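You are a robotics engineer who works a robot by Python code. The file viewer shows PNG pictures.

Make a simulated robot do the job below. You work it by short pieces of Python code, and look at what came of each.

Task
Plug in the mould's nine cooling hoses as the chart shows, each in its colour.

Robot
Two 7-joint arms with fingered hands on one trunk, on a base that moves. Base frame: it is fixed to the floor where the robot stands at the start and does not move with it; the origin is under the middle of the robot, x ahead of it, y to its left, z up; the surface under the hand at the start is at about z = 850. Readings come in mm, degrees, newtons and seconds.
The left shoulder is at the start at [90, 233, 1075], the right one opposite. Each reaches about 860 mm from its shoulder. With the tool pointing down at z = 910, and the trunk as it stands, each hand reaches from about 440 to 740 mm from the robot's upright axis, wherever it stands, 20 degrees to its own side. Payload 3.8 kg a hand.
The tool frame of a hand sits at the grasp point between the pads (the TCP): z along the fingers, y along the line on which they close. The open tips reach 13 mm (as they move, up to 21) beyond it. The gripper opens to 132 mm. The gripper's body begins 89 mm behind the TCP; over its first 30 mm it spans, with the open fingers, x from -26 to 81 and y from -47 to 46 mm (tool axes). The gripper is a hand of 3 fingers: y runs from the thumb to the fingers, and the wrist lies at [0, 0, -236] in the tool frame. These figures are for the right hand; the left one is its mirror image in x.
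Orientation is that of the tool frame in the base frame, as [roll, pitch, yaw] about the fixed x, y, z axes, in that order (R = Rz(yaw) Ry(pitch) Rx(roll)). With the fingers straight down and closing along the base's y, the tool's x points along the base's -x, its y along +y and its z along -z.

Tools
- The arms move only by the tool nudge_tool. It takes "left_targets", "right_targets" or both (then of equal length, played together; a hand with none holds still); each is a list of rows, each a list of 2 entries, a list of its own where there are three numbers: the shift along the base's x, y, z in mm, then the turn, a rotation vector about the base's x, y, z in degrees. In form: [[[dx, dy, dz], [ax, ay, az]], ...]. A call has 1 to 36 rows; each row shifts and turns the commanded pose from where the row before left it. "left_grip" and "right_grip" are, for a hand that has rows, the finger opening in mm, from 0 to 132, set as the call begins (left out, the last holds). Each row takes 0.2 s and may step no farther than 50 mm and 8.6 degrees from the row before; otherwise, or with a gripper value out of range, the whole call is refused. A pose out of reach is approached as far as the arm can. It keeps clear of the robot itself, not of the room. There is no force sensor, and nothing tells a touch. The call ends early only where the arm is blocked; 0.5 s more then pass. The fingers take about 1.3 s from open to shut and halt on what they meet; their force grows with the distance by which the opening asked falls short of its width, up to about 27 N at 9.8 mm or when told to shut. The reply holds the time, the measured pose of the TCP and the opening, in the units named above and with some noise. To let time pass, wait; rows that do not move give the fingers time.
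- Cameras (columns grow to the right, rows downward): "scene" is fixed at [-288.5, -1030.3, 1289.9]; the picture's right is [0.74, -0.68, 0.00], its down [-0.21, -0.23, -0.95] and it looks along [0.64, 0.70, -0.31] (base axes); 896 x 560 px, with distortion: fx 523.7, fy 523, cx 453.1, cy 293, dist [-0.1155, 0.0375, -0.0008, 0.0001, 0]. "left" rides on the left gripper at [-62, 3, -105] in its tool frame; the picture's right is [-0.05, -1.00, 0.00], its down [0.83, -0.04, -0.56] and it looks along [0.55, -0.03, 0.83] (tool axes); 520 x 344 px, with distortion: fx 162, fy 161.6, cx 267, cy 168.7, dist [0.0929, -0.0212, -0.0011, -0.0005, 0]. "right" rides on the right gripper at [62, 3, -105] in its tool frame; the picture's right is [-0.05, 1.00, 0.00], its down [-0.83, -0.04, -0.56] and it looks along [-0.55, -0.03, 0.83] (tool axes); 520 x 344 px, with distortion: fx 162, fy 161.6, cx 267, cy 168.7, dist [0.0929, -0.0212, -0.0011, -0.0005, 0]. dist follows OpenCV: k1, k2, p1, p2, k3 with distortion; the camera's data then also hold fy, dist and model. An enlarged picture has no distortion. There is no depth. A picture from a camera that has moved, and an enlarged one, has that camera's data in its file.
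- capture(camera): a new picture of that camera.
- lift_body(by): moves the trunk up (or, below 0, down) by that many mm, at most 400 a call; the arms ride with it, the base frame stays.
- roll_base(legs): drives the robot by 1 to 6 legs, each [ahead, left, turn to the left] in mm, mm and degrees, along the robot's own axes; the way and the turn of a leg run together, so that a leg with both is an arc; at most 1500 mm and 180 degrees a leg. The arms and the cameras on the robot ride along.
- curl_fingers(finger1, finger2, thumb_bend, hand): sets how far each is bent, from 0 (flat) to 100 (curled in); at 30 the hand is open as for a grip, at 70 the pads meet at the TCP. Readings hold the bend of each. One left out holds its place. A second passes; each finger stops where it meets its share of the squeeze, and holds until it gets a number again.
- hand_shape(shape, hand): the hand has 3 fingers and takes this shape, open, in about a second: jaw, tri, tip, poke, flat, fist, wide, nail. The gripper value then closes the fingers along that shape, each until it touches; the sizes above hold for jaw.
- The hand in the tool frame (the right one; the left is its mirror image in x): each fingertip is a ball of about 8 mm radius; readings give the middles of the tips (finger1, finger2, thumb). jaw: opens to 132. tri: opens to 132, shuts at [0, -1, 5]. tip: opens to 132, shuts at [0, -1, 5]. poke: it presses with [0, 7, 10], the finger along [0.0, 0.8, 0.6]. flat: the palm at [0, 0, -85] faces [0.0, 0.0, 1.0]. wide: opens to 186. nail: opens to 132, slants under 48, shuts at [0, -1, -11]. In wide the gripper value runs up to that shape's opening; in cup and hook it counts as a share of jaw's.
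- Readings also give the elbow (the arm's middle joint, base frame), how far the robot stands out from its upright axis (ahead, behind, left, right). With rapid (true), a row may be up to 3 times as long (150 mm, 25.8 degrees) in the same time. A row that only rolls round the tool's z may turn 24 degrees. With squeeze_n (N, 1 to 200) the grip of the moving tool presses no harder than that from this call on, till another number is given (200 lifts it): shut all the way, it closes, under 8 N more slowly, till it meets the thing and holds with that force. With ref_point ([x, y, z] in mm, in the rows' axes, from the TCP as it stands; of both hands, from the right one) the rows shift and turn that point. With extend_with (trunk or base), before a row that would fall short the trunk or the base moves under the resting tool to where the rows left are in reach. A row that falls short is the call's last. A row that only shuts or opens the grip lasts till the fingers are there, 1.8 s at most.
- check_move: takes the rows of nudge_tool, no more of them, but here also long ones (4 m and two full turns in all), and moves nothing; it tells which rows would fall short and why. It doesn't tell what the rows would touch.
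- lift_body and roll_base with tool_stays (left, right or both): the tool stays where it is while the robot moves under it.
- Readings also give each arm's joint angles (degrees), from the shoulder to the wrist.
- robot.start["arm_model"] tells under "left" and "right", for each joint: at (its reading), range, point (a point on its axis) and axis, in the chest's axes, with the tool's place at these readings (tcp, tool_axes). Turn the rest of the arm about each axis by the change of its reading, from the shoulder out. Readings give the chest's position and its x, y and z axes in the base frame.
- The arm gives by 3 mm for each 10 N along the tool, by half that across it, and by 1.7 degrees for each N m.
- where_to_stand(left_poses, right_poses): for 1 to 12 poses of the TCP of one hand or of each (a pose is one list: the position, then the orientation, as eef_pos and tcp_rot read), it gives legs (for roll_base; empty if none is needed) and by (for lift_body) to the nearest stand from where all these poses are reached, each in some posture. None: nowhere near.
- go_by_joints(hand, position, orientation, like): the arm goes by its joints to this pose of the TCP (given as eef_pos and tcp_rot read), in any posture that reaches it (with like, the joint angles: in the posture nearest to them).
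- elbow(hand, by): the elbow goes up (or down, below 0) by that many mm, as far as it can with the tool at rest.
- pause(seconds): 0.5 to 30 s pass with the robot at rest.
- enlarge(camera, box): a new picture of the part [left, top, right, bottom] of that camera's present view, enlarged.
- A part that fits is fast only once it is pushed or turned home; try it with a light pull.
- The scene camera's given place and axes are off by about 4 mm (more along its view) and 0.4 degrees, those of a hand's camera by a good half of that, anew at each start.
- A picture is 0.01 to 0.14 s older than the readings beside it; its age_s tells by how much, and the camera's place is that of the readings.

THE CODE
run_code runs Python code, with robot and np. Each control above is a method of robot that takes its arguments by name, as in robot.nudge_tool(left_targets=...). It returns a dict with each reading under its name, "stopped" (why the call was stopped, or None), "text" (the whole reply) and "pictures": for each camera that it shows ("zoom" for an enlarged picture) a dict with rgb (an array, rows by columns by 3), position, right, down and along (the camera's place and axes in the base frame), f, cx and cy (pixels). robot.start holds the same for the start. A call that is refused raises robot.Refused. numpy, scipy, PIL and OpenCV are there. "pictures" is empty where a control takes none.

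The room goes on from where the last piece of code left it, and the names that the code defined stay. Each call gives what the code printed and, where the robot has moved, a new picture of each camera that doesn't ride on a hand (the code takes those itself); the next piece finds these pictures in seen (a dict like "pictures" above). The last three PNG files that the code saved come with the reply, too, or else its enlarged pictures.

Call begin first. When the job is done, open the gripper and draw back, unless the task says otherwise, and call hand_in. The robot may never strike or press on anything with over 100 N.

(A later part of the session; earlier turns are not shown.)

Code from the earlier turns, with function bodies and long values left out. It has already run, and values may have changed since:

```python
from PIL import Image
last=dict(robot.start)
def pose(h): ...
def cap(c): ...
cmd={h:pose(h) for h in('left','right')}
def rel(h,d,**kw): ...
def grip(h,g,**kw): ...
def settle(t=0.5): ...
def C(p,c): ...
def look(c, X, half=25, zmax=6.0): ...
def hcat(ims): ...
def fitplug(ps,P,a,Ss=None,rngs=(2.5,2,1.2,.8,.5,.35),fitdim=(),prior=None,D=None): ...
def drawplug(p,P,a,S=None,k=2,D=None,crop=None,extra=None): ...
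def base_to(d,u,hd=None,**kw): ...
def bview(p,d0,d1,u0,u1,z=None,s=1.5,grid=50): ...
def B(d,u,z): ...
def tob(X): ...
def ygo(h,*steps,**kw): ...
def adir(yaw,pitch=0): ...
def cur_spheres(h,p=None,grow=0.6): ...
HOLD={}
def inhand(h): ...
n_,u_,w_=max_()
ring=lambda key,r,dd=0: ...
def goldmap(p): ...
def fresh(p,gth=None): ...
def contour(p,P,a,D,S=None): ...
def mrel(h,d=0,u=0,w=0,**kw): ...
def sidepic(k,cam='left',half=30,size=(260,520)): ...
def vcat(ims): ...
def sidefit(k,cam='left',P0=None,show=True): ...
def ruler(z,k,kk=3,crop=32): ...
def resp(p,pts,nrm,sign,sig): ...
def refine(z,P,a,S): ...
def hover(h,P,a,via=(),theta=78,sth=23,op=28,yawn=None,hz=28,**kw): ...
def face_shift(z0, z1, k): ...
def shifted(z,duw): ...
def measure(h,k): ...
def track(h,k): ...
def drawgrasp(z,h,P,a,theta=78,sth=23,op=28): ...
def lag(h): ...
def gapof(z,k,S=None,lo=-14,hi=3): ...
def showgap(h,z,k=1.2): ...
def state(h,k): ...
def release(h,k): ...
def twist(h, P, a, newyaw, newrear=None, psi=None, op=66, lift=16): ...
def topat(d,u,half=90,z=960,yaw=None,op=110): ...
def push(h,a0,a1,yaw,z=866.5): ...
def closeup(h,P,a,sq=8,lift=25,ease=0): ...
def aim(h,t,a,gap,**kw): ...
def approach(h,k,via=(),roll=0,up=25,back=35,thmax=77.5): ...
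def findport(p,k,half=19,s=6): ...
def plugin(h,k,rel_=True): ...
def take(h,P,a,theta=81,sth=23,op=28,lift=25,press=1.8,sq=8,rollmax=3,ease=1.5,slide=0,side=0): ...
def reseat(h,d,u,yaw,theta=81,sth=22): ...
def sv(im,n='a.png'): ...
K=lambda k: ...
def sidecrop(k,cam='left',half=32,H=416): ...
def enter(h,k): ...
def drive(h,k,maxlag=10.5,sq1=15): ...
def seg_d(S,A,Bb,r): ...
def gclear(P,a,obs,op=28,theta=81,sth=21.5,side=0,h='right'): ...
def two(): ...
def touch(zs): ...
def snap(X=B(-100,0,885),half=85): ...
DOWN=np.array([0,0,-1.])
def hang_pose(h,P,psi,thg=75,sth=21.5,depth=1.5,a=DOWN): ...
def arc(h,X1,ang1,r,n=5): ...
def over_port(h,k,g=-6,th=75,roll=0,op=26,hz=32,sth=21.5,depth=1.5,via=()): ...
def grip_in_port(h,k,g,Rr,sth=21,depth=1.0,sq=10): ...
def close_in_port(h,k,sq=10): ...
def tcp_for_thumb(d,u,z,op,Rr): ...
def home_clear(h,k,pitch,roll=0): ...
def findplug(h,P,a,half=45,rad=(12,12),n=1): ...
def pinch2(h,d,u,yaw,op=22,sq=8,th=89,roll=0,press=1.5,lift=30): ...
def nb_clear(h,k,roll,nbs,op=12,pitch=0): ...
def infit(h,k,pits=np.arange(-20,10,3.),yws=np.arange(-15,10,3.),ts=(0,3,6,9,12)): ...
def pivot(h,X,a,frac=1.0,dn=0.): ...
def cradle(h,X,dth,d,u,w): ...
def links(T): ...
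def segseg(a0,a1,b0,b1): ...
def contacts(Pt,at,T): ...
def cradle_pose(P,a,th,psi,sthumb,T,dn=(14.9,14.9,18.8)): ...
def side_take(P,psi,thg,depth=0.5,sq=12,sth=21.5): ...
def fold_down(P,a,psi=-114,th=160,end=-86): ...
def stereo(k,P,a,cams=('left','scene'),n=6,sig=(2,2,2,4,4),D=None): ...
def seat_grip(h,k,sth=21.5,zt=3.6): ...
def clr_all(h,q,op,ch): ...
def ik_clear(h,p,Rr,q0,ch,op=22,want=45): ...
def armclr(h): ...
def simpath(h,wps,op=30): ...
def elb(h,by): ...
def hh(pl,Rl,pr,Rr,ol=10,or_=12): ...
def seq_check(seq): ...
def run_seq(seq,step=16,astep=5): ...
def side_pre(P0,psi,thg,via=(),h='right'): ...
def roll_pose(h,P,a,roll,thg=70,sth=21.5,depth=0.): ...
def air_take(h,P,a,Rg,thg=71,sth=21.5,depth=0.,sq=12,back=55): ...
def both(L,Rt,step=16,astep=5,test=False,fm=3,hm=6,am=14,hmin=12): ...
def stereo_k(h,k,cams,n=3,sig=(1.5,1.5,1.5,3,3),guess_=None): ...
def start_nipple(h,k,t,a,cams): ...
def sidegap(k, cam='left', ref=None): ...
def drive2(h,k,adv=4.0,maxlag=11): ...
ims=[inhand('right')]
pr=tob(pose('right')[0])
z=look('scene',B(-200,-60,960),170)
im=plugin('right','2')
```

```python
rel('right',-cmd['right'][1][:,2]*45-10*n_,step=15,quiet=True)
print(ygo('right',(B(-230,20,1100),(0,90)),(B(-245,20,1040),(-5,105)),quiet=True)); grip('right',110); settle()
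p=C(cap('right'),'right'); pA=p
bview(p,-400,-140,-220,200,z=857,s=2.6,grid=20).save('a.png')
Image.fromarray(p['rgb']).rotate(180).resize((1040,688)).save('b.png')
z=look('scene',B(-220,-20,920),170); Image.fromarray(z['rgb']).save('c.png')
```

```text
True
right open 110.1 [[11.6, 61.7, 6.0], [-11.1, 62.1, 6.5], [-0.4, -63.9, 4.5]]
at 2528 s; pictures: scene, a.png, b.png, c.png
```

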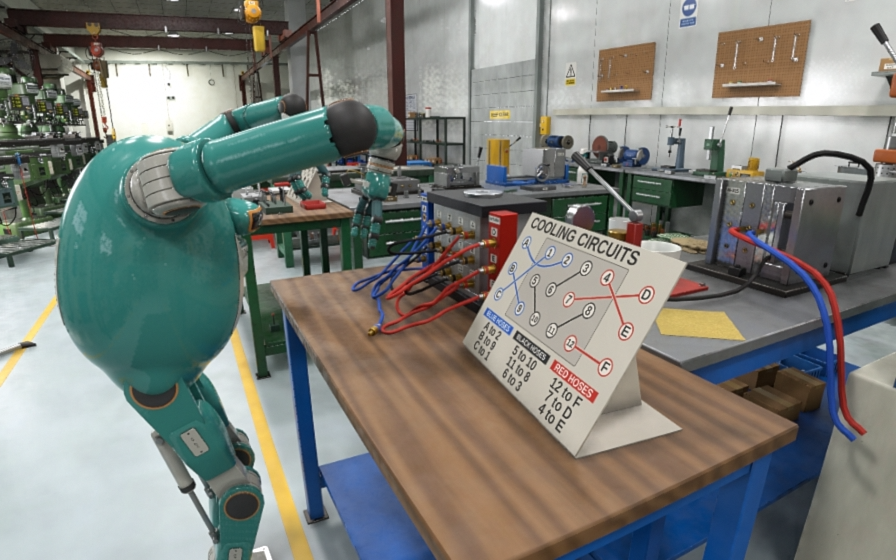

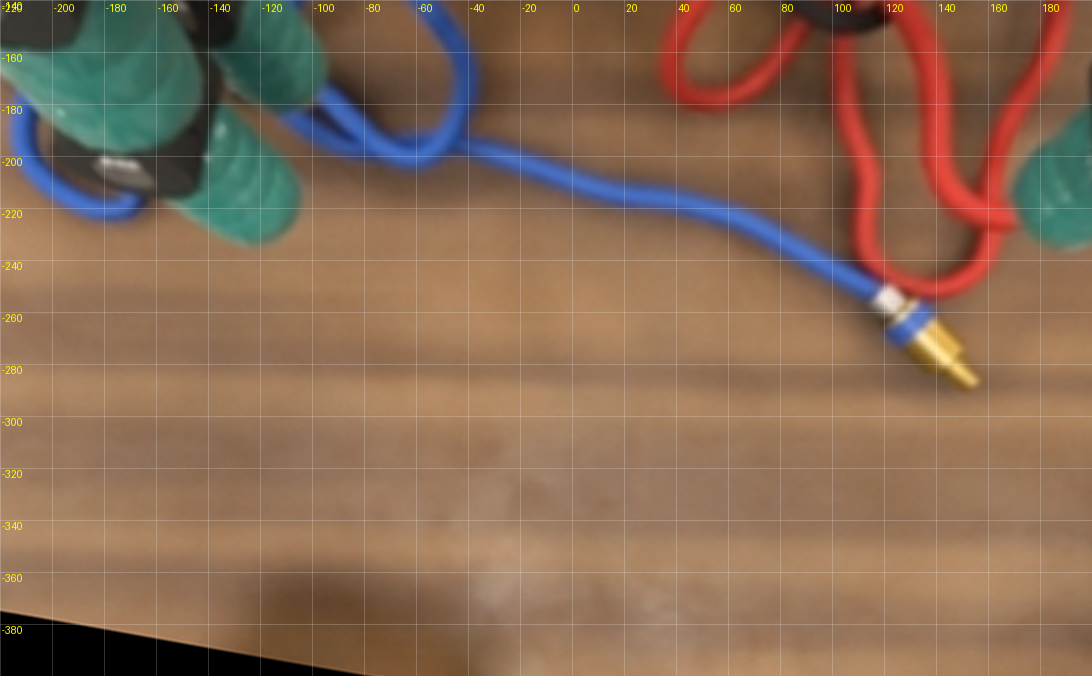

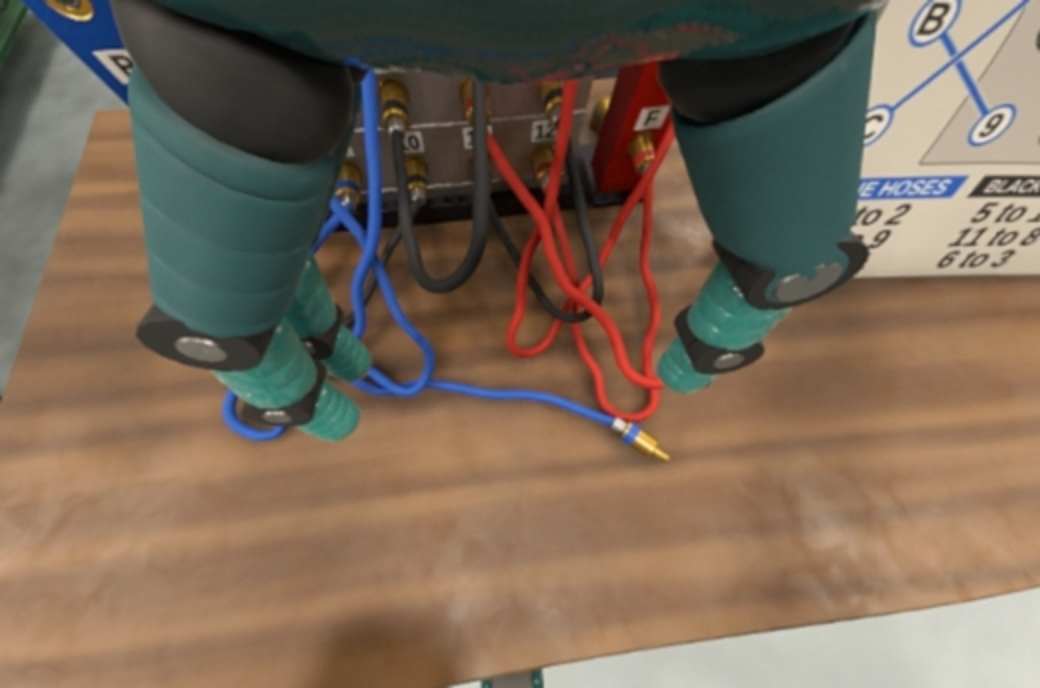

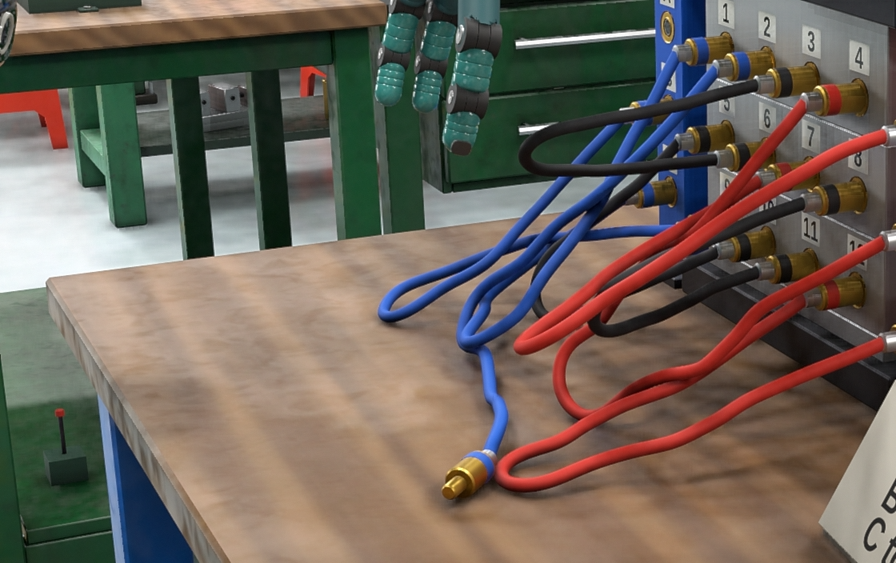

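```python
print(ygo('right',(B(-290,120,1100),(0,90)),(B(-310,270,1100),(10,90)),grip=34,quiet=True))
base_to(-670,-20)
print(tob(pose('right')[0]),tob(pose('left')[0]))
print(ygo('left',(B(-290,-30,1060),(-90,85)),(B(-240,55,1000),(-108,89)),(B(-228,58,935),(-108,89)),grip=18,squeeze_n=200,quiet=True)); settle()
print(last['left_joint angles'])
z=look('left',B(-222,60,857),80)
bview(z['full'],-340,-140,-60,200,z=855,s=3.6,grid=20).save('a.png')
Image.fromarray(z['full']['rgb']).rotate(180).resize((1040,688)).save('b.png')
```

```text
True
base [-670.6  -25.8] -15.0 [426.0, 280.0, 558.0, 612.0]
[-330.8  358.3 1101.7] [-307.1 -182.  1112.3]
True
[101.4, 21.1, -81.4, 79.0, 95.0, -81.5, -120.1]
at 2535 s; pictures: scene, a.png, b.png
```

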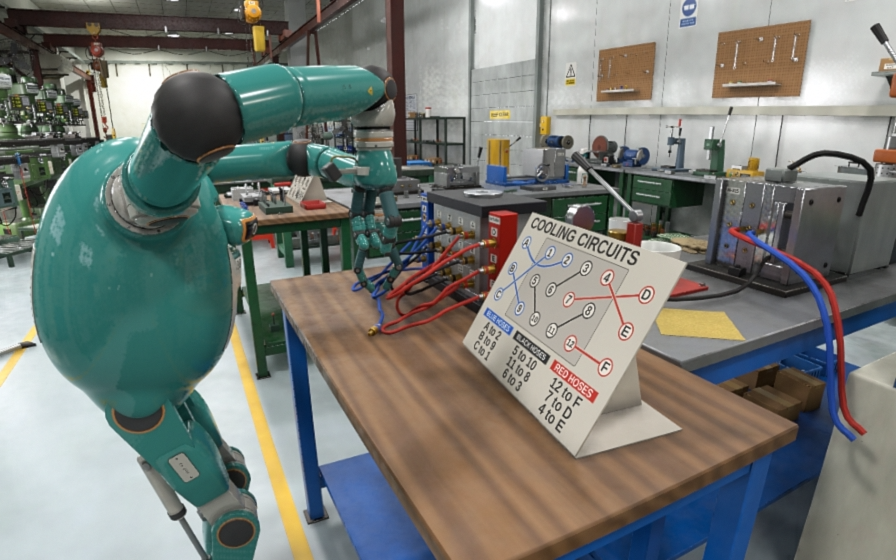

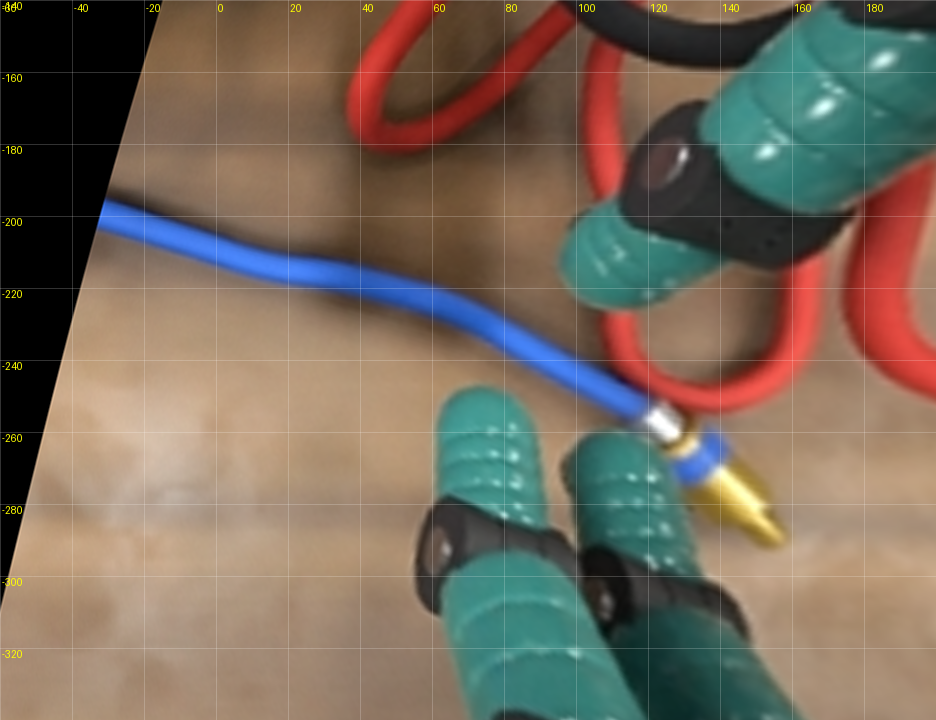

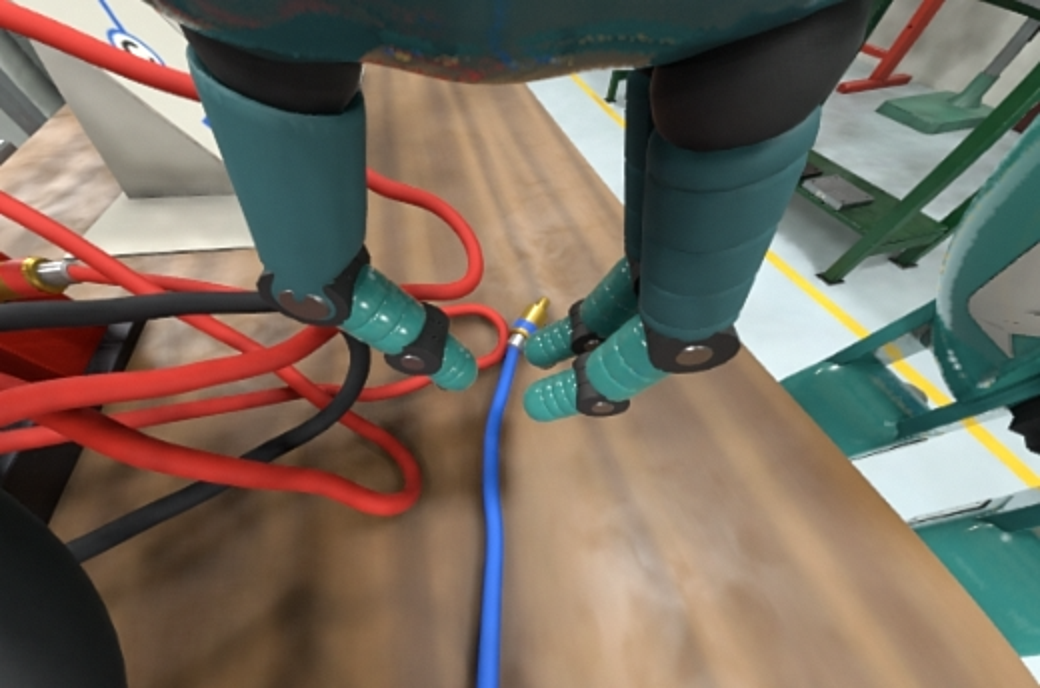

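```python
im=pinch2('left',-231.0,76,-111,op=19,sq=9.5,th=89,press=1.2,lift=22)
im.save('a.png')
z=look('scene',B(-240,60,900),110); Image.fromarray(z['rgb']).save('b.png')
```

```text
standing [ 0.3  0.9 -0.2]
at [-0.   0.6 -1. ] err [-0.   0.6  0.2] [859.2 858.6 860.6]
left open 6.5 [[-11.9, 11.4, 5.1], [11.9, 12.0, 5.7], [-0.4, -13.0, 4.7]]
[[-11.7, 7.5, 7.0], [12.2, 10.3, 6.4], [0.3, -15.4, 4.5]] [858.9 860.  861.6] [-2.   0.4  2. ]
[[-11.9, 8.0, 6.5], [12.3, 7.9, 4.4], [0.2, -13.7, 5.5]]
at 2542 s; pictures: scene, a.png, b.png
```

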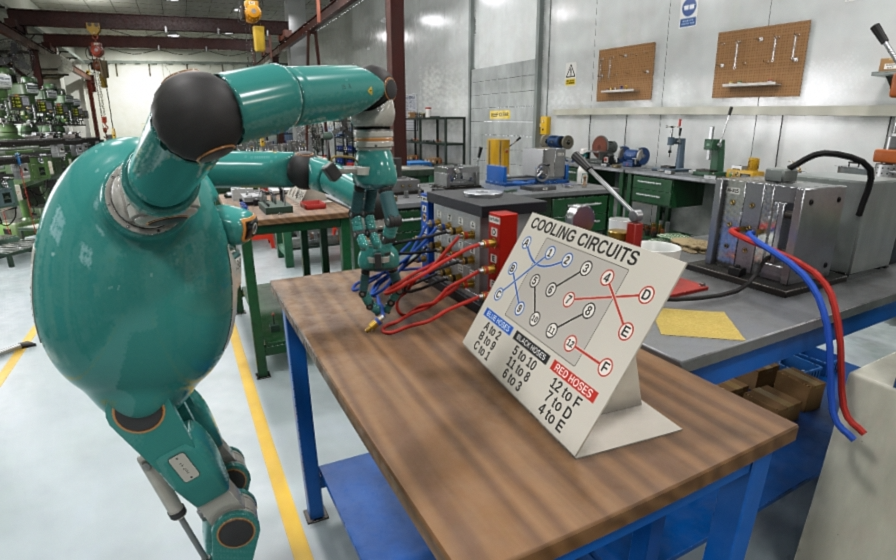

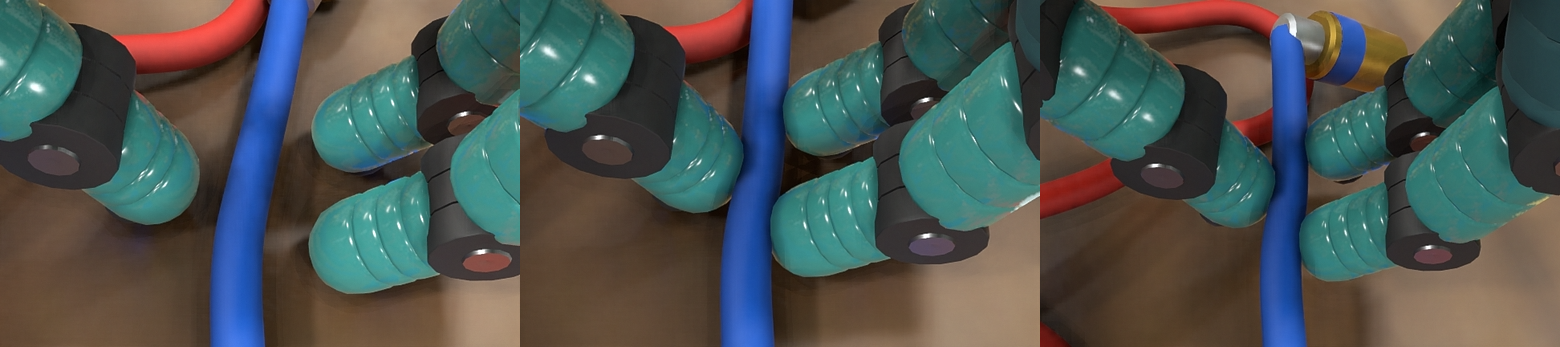

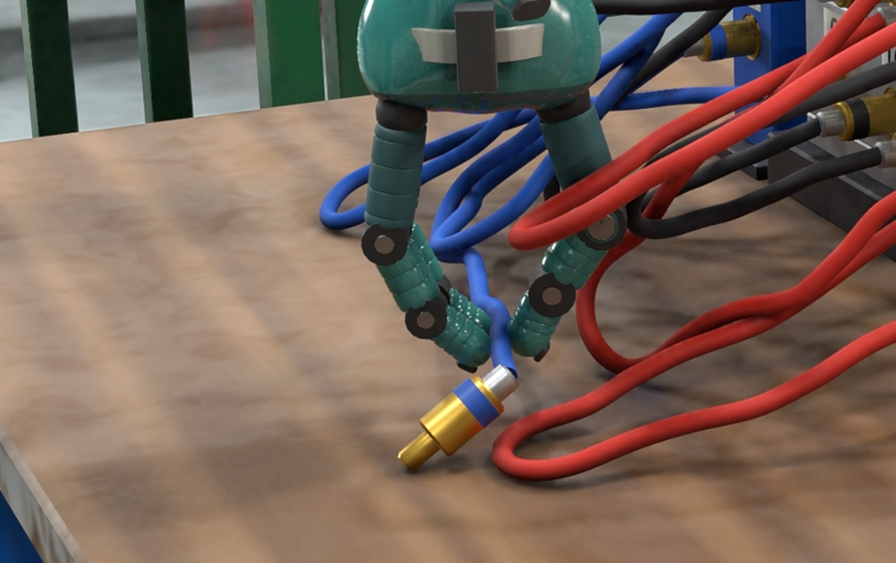

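```python
print(ygo('left',(B(-240,73,915),(-111,87)),step=8,quiet=True)); 
print(ygo('left',(B(-265,55,930),(-108,85)),(B(-300,10,935),(-108,83)),step=10,astep=3,quiet=True)); settle(0.6)
print(last['left_fingertips'])
z=look('scene',B(-240,-20,920),150); Image.fromarray(z['rgb']).save('a.png')
pl=C(cap('left'),'left'); Image.fromarray(pl['rgb']).rotate(180).resize((1040,688)).save('b.png')
```

```text
True
True
[[-11.9, 8.0, 6.5], [11.7, 7.6, 6.4], [0.2, -13.0, 5.0]]
at 2551 s; pictures: scene, a.png, b.png
```

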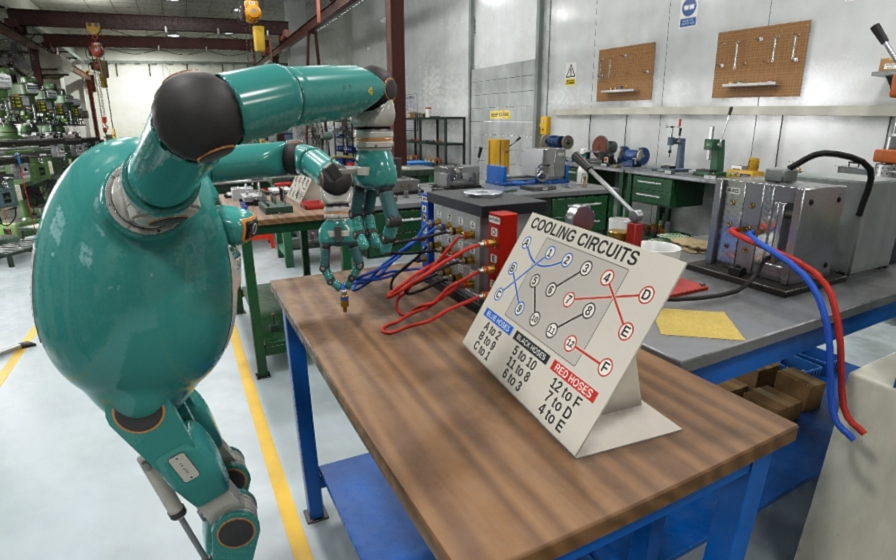

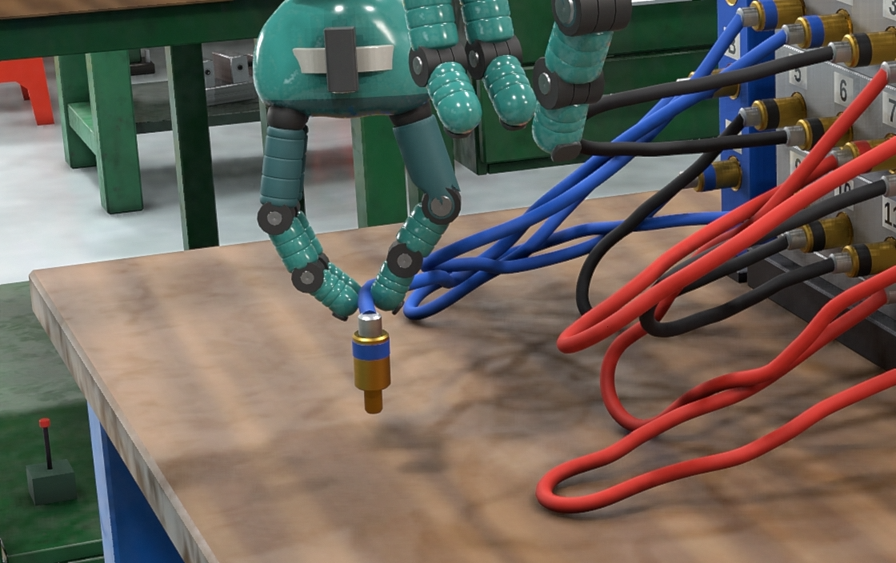

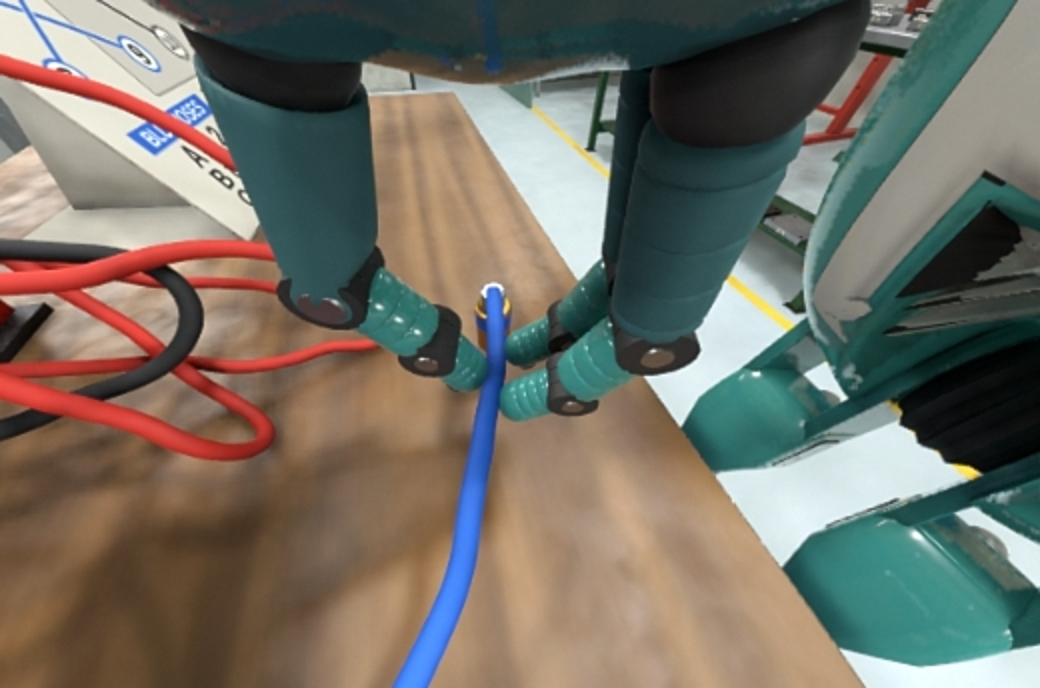

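```python
print(ygo('right',(B(-230,200,1120),(45,80)),(B(-170,120,1110),(80,70)),grip=100,quiet=True)); settle()
z=look('right',B(-170,-110,920),130); Image.fromarray(z['rgb']).rotate(180).resize((1040,694),Image.BICUBIC).save('a.png')
z=look('scene',B(-190,-110,920),90); Image.fromarray(z['rgb']).save('b.png')
```

```text
True
at 2556 s; pictures: scene, a.png, b.png
```

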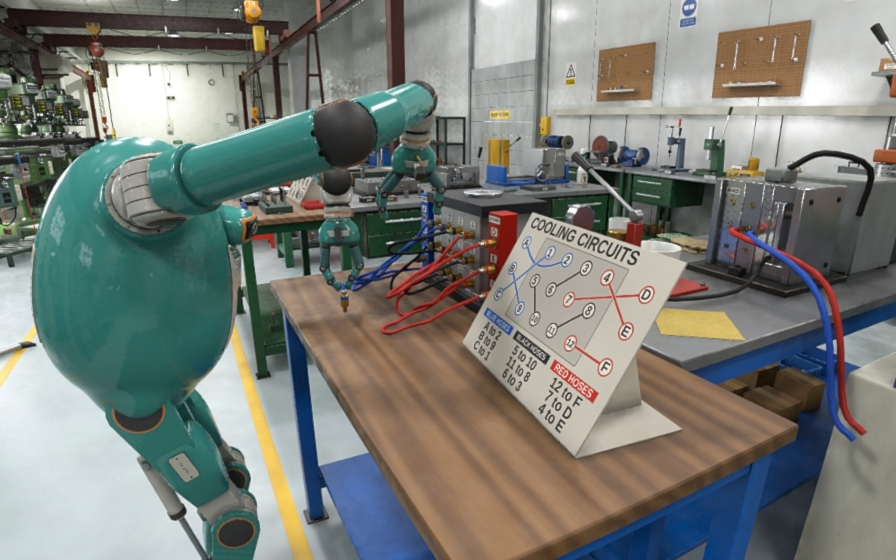

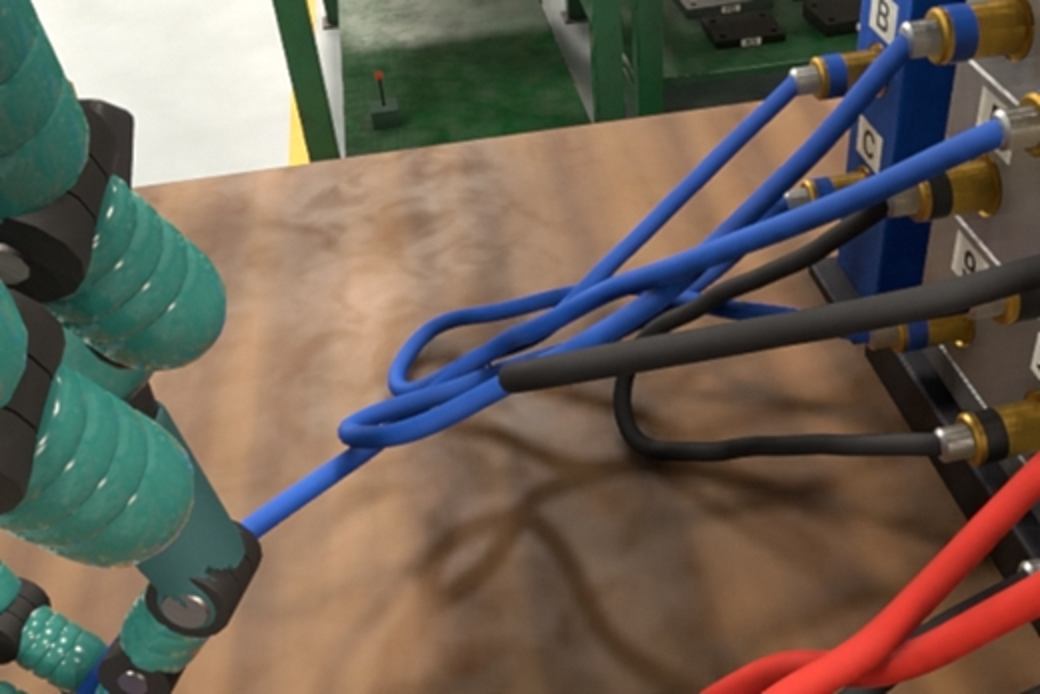

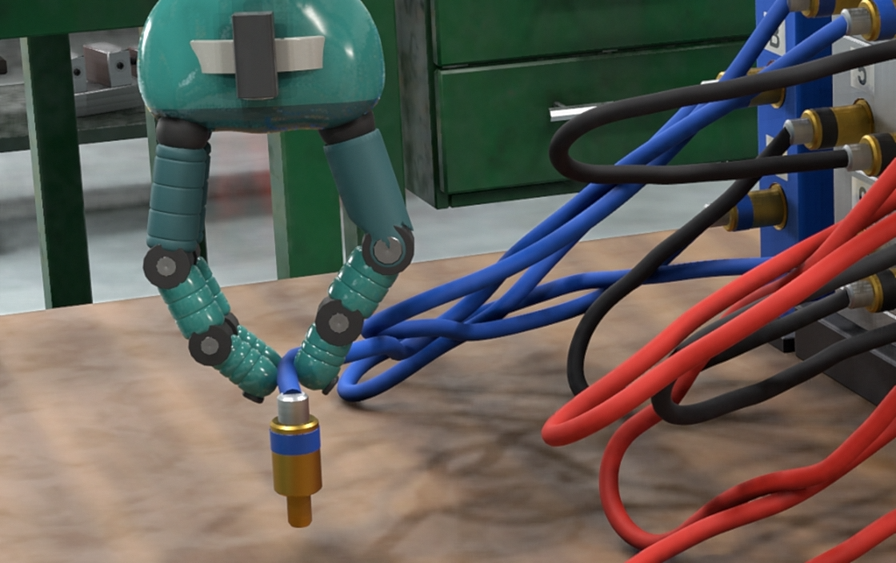

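```python
print(ygo('left',(B(-330,-50,930),(-108,83)),(B(-335,-120,935),(-104,82)),step=10,astep=3,quiet=True)); settle(0.6)
print(last['left_fingertips'])
z=look('right',B(-190,-130,920),140); Image.fromarray(z['rgb']).rotate(180).resize((1040,694),Image.BICUBIC).save('a.png')
z=look('scene',B(-210,-130,920),110); Image.fromarray(z['rgb']).save('b.png')
```

```text
True
[[-12.5, 5.6, 4.5], [11.7, 9.3, 6.5], [0.2, -13.0, 5.0]]
at 2561 s; pictures: scene, a.png, b.png
```

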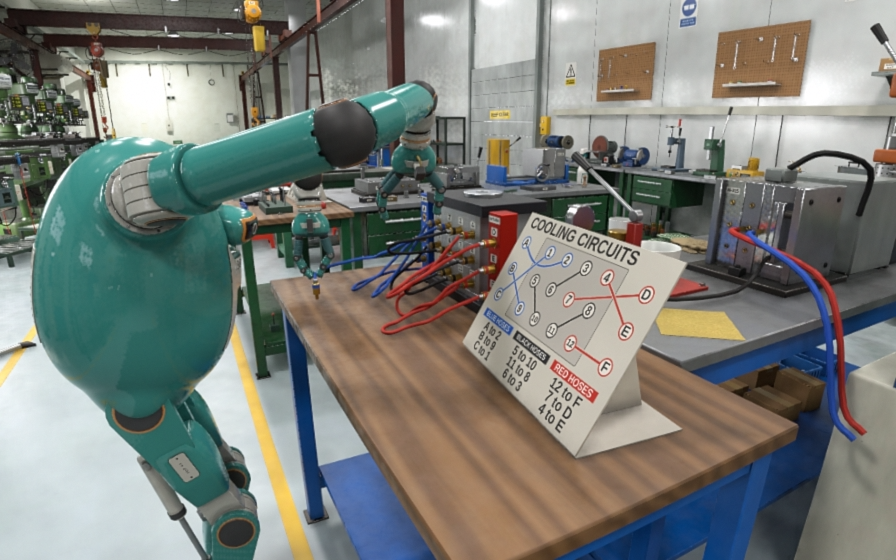

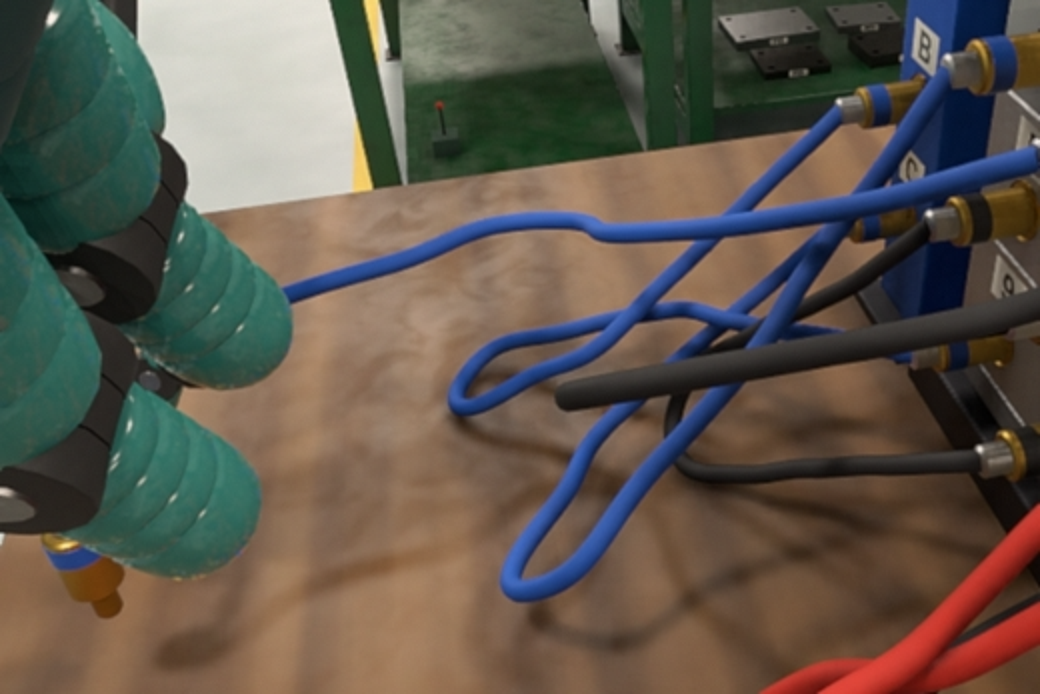

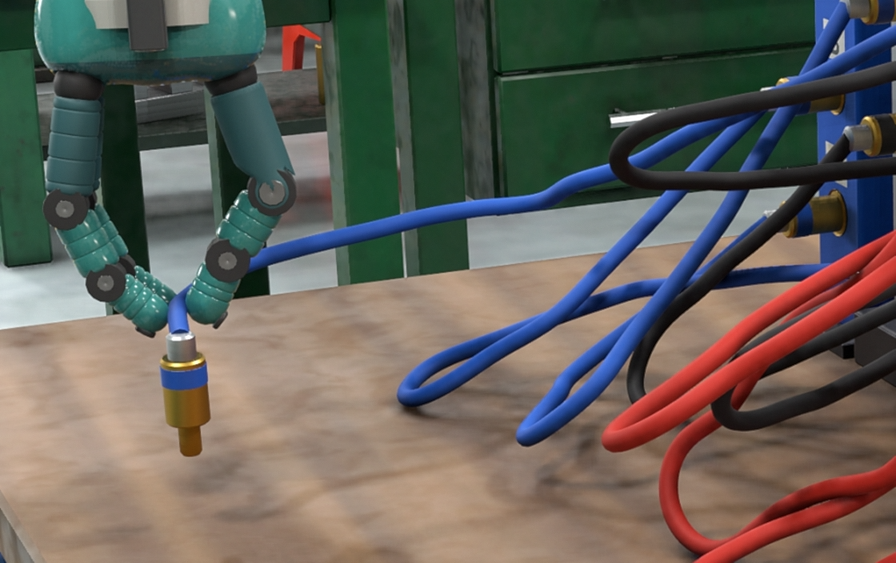

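```python
print(ygo('right',(B(-230,220,1120),(45,80)),(B(-280,280,1100),(10,90)),grip=34,quiet=True))
base_to(-715,-190,tool_stays='left')
print(tob(pose('left')[0]),tob(pose('right')[0]),last['left_fingertips'])
print(ygo('left',(B(-298,-118,965),(-100,80)),step=8,astep=3,quiet=True)); settle(0.8)
print(last['left_fingertips'])
P0=pose('left')[0]+45*adir(-98)-[0,0,36]
z=look('scene',P0,80); z2=look('left',P0,50); Sall=np.vstack([cur_spheres('left'),cur_spheres('right')])
P1_,a1_=fitplug([z,z2],P0,DOWN,Ss=[Sall,Sall],rngs=(6,5,4,3,2,1.2,.8,.5,.35)); print(tob(P0),tob(P1_),a1_)
hcat([drawplug(z,P1_,a1_,Sall,k=1.0),drawplug(z2,P1_,a1_,Sall,k=1.3).rotate(180)]).save('a.png')
```

```text
True
base [-717.5 -186.5] -14.9 [444.0, 280.0, 324.0, 578.0]
[-335.2 -117.1  934. ] [-322.5  116.  1099.9] [[-12.5, 5.6, 4.5], [11.7, 9.3, 6.5], [0.2, -13.0, 5.0]]
True
[[-12.5, 5.9, 5.8], [11.7, 9.3, 6.5], [0.2, -13.0, 5.0]]
[-304.   -73.2  928.2] [-300.1  -75.1  923.8] [ 0.  0. -1.]
at 2573 s; pictures: scene, a.png
```

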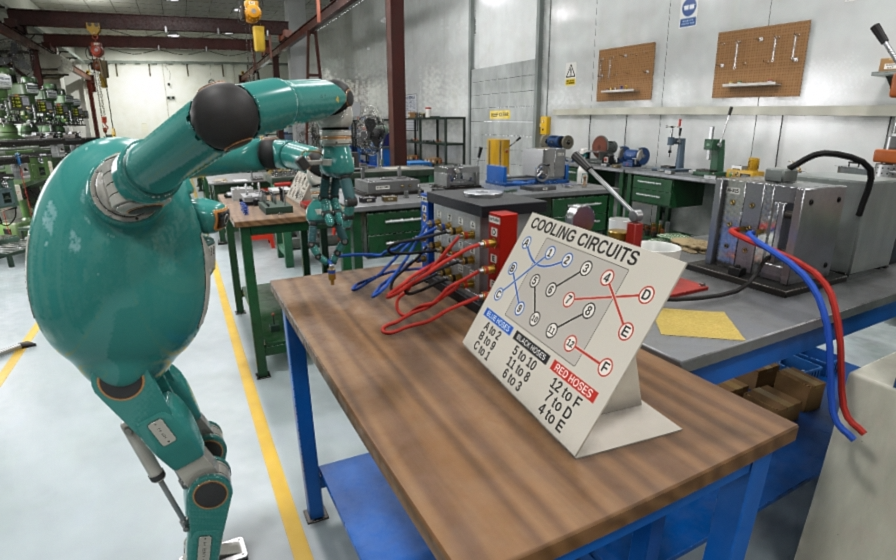

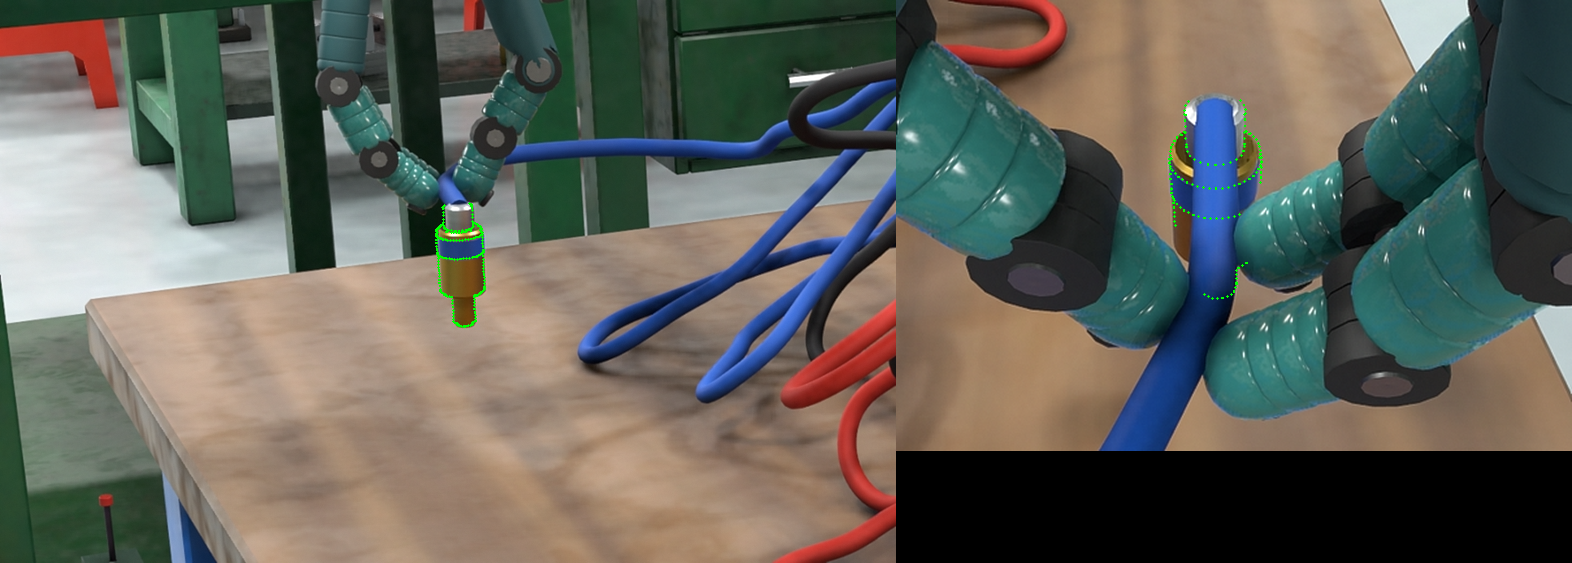

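```python
P0=P1_
r=side_pre(P0,-114,70,via=[(B(-345,120,1040),(-60,105)),(B(-345,100,1000),(-114,130))],h='right')
if r is not None:
    P,a,im0,sc=r; im0.save('a.png')
    if sc>0.18 and a[2]<-0.97:
        im=side_take(P,-114,70,depth=0.5,sq=12,h='right'); im.save('b.png'); print(HOLD['right'],last['right_opening'])
```

```text
right [272.9  14.1 971. ] [-179.9  -70.    50.7] e [ 1.9 -0.2 -0.9] [ 0.   0.  -0.3] open 33.3 q [27.5, 89.7, -44.1, 125.6, 165.0, -18.1, -7.4]
plug [-306.4  -80.4  920. ] [-0.1  0.1 -1. ] [0.287, 0.287, 0.287, 0.286]
plug [-302.7  -74.7  922.5] [171.7 -87.4] scores [0.277, 0.277, 0.085]
plug [-301.6  -73.9  922.6] [-101.8  -89.5] scores [0.273, 0.273]
 off [-0.9  0.9  5.7]
plug [-300.7  -74.1  922.9] [-101.   -89.4] scores [0.277, 0.277]
 off [0.6 1.8 3. ]
plug [-301.1  -74.1  921.4] [-94.4 -89.3] scores [0.282, 0.282]
 off [-2.3 -1.3  1.1]
plug [-300.8  -73.5  921.7] [-106.2  -89.2] scores [0.281, 0.281]
 off [1.  0.5 0.9]
in hand P [-20.8   0.4  14.2] theta 70.8 side 0.2 s [33.6 10.7 22.6] rad [23.5 23.1 24.7] lat [-7.6 12.7  8.2]
right open 11.1 [[12.7, 11.8, 4.9], [-11.8, 14.6, 4.2], [-0.1, -15.2, 4.1]]
11.2 [[12.7, 11.8, 4.9], [-11.9, 13.3, 5.3], [-0.1, -15.2, 4.1]] [40.8, 78.8, -56.3, 124.1, 136.5, -9.7, 19.0]
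plug [-303.   -73.4  921.6] [173.2 -84.7] scores [0.276, 0.276, 0.276]
in hand P [-21.3  -1.6  13.2] theta 71.7 side -5.0 s [35.9 12.7 21.7] rad [10.7 14.5 15.7] lat [-15.7  17.9   6.9]
(array([-21.3,  -1.6,  13.2]), array([-0.9, -0.1,  0.3])) 11.2
at 2592 s; pictures: scene, a.png, b.png
```

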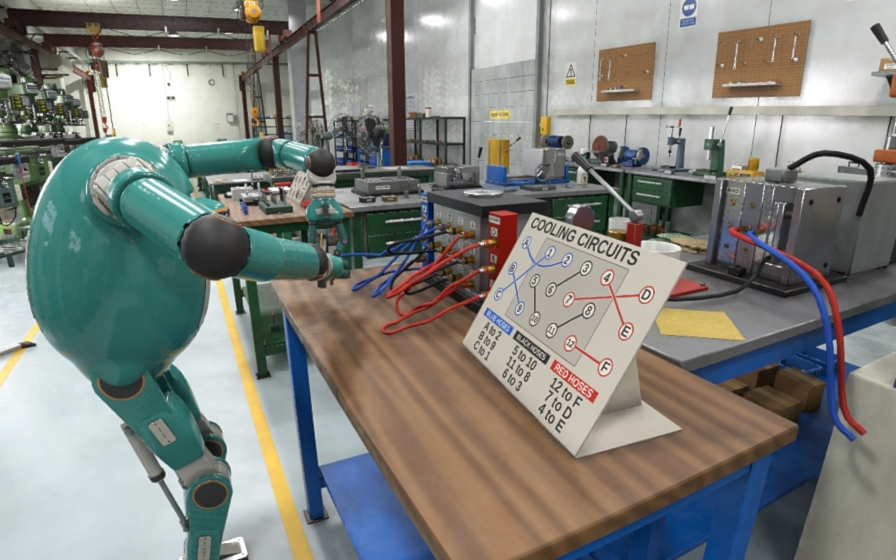

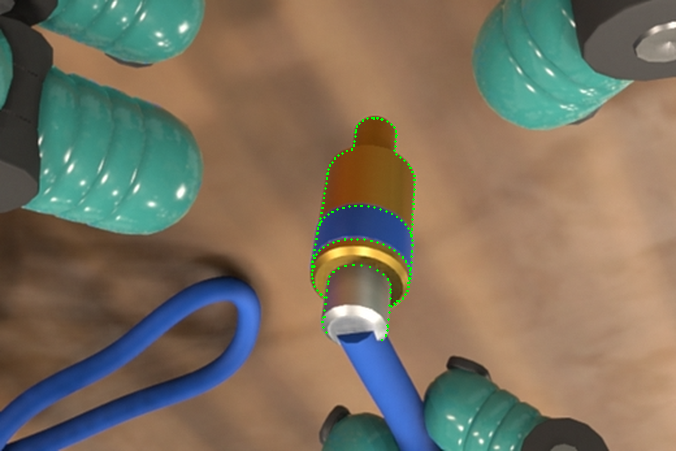

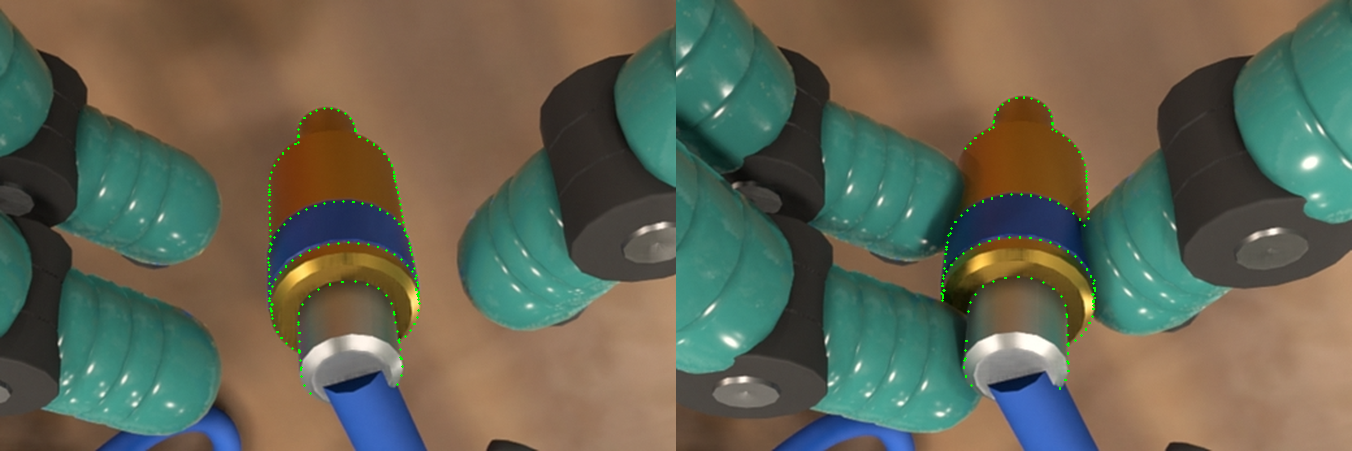

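```python
grip('left',20,squeeze_n=200); grip('left',45); settle()
rel('left',-cmd['left'][1][:,2]*60,step=15,quiet=True)
print(ygo('left',(B(-340,-260,1090),(-80,75)),(B(-370,-430,1120),(-45,72)),quiet=True))
ims=[inhand('right')]
pr=tob(pose('right')[0]); print(pr)
print(ygo('right',(B(-305,-85,975),(-95,125)),(B(-300,-120,1000),(-60,90)),(B(-295,-170,1020),(-25,74)),step=14,astep=5,quiet=True)); settle()
print(last['right_opening'],last['right_joint angles'])
ims.append(inhand('right')); hcat(ims).save('a.png')
z=look('scene',B(-220,-130,940),170); Image.fromarray(z['rgb']).save('b.png')
pl=C(cap('left'),'left'); Image.fromarray(pl['rgb']).rotate(180).resize((1040,688)).save('c.png')
```

```text
left open 23.0 [[-12.2, 18.3, 5.4], [12.3, 18.1, 5.1], [-0.1, -22.2, 4.6]]
left open 50.0 [[-11.8, 29.1, 5.3], [11.8, 29.3, 5.0], [0.3, -35.6, 2.8]]
True
plug [-302.7  -72.8  921.3] [177.4 -84.7] scores [0.288, 0.287, 0.287]
in hand P [-21.2  -1.5  13.1] theta 72.0 side -4.8 s [35.8 12.5 21.7] rad [10.8 14.6 15.6] lat [-14.7  17.9   7.3]
[-303.3  -67.6  945.7]
True
11.3 [120.3, 37.8, -93.3, 107.3, 96.3, -78.2, 27.2]
plug [-276.7 -158.6 1013.6] [-29.7  -0.4] scores [0.235, 0.235, 0.234]
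in hand P [-19.2  -2.4  12.7] theta 73.6 side -4.6 s [33.9 10.4 19.7] rad [11.6 15.7 14.7] lat [-7.7 18.5 11. ]
at 2605 s; pictures: scene, a.png, b.png, c.png
```

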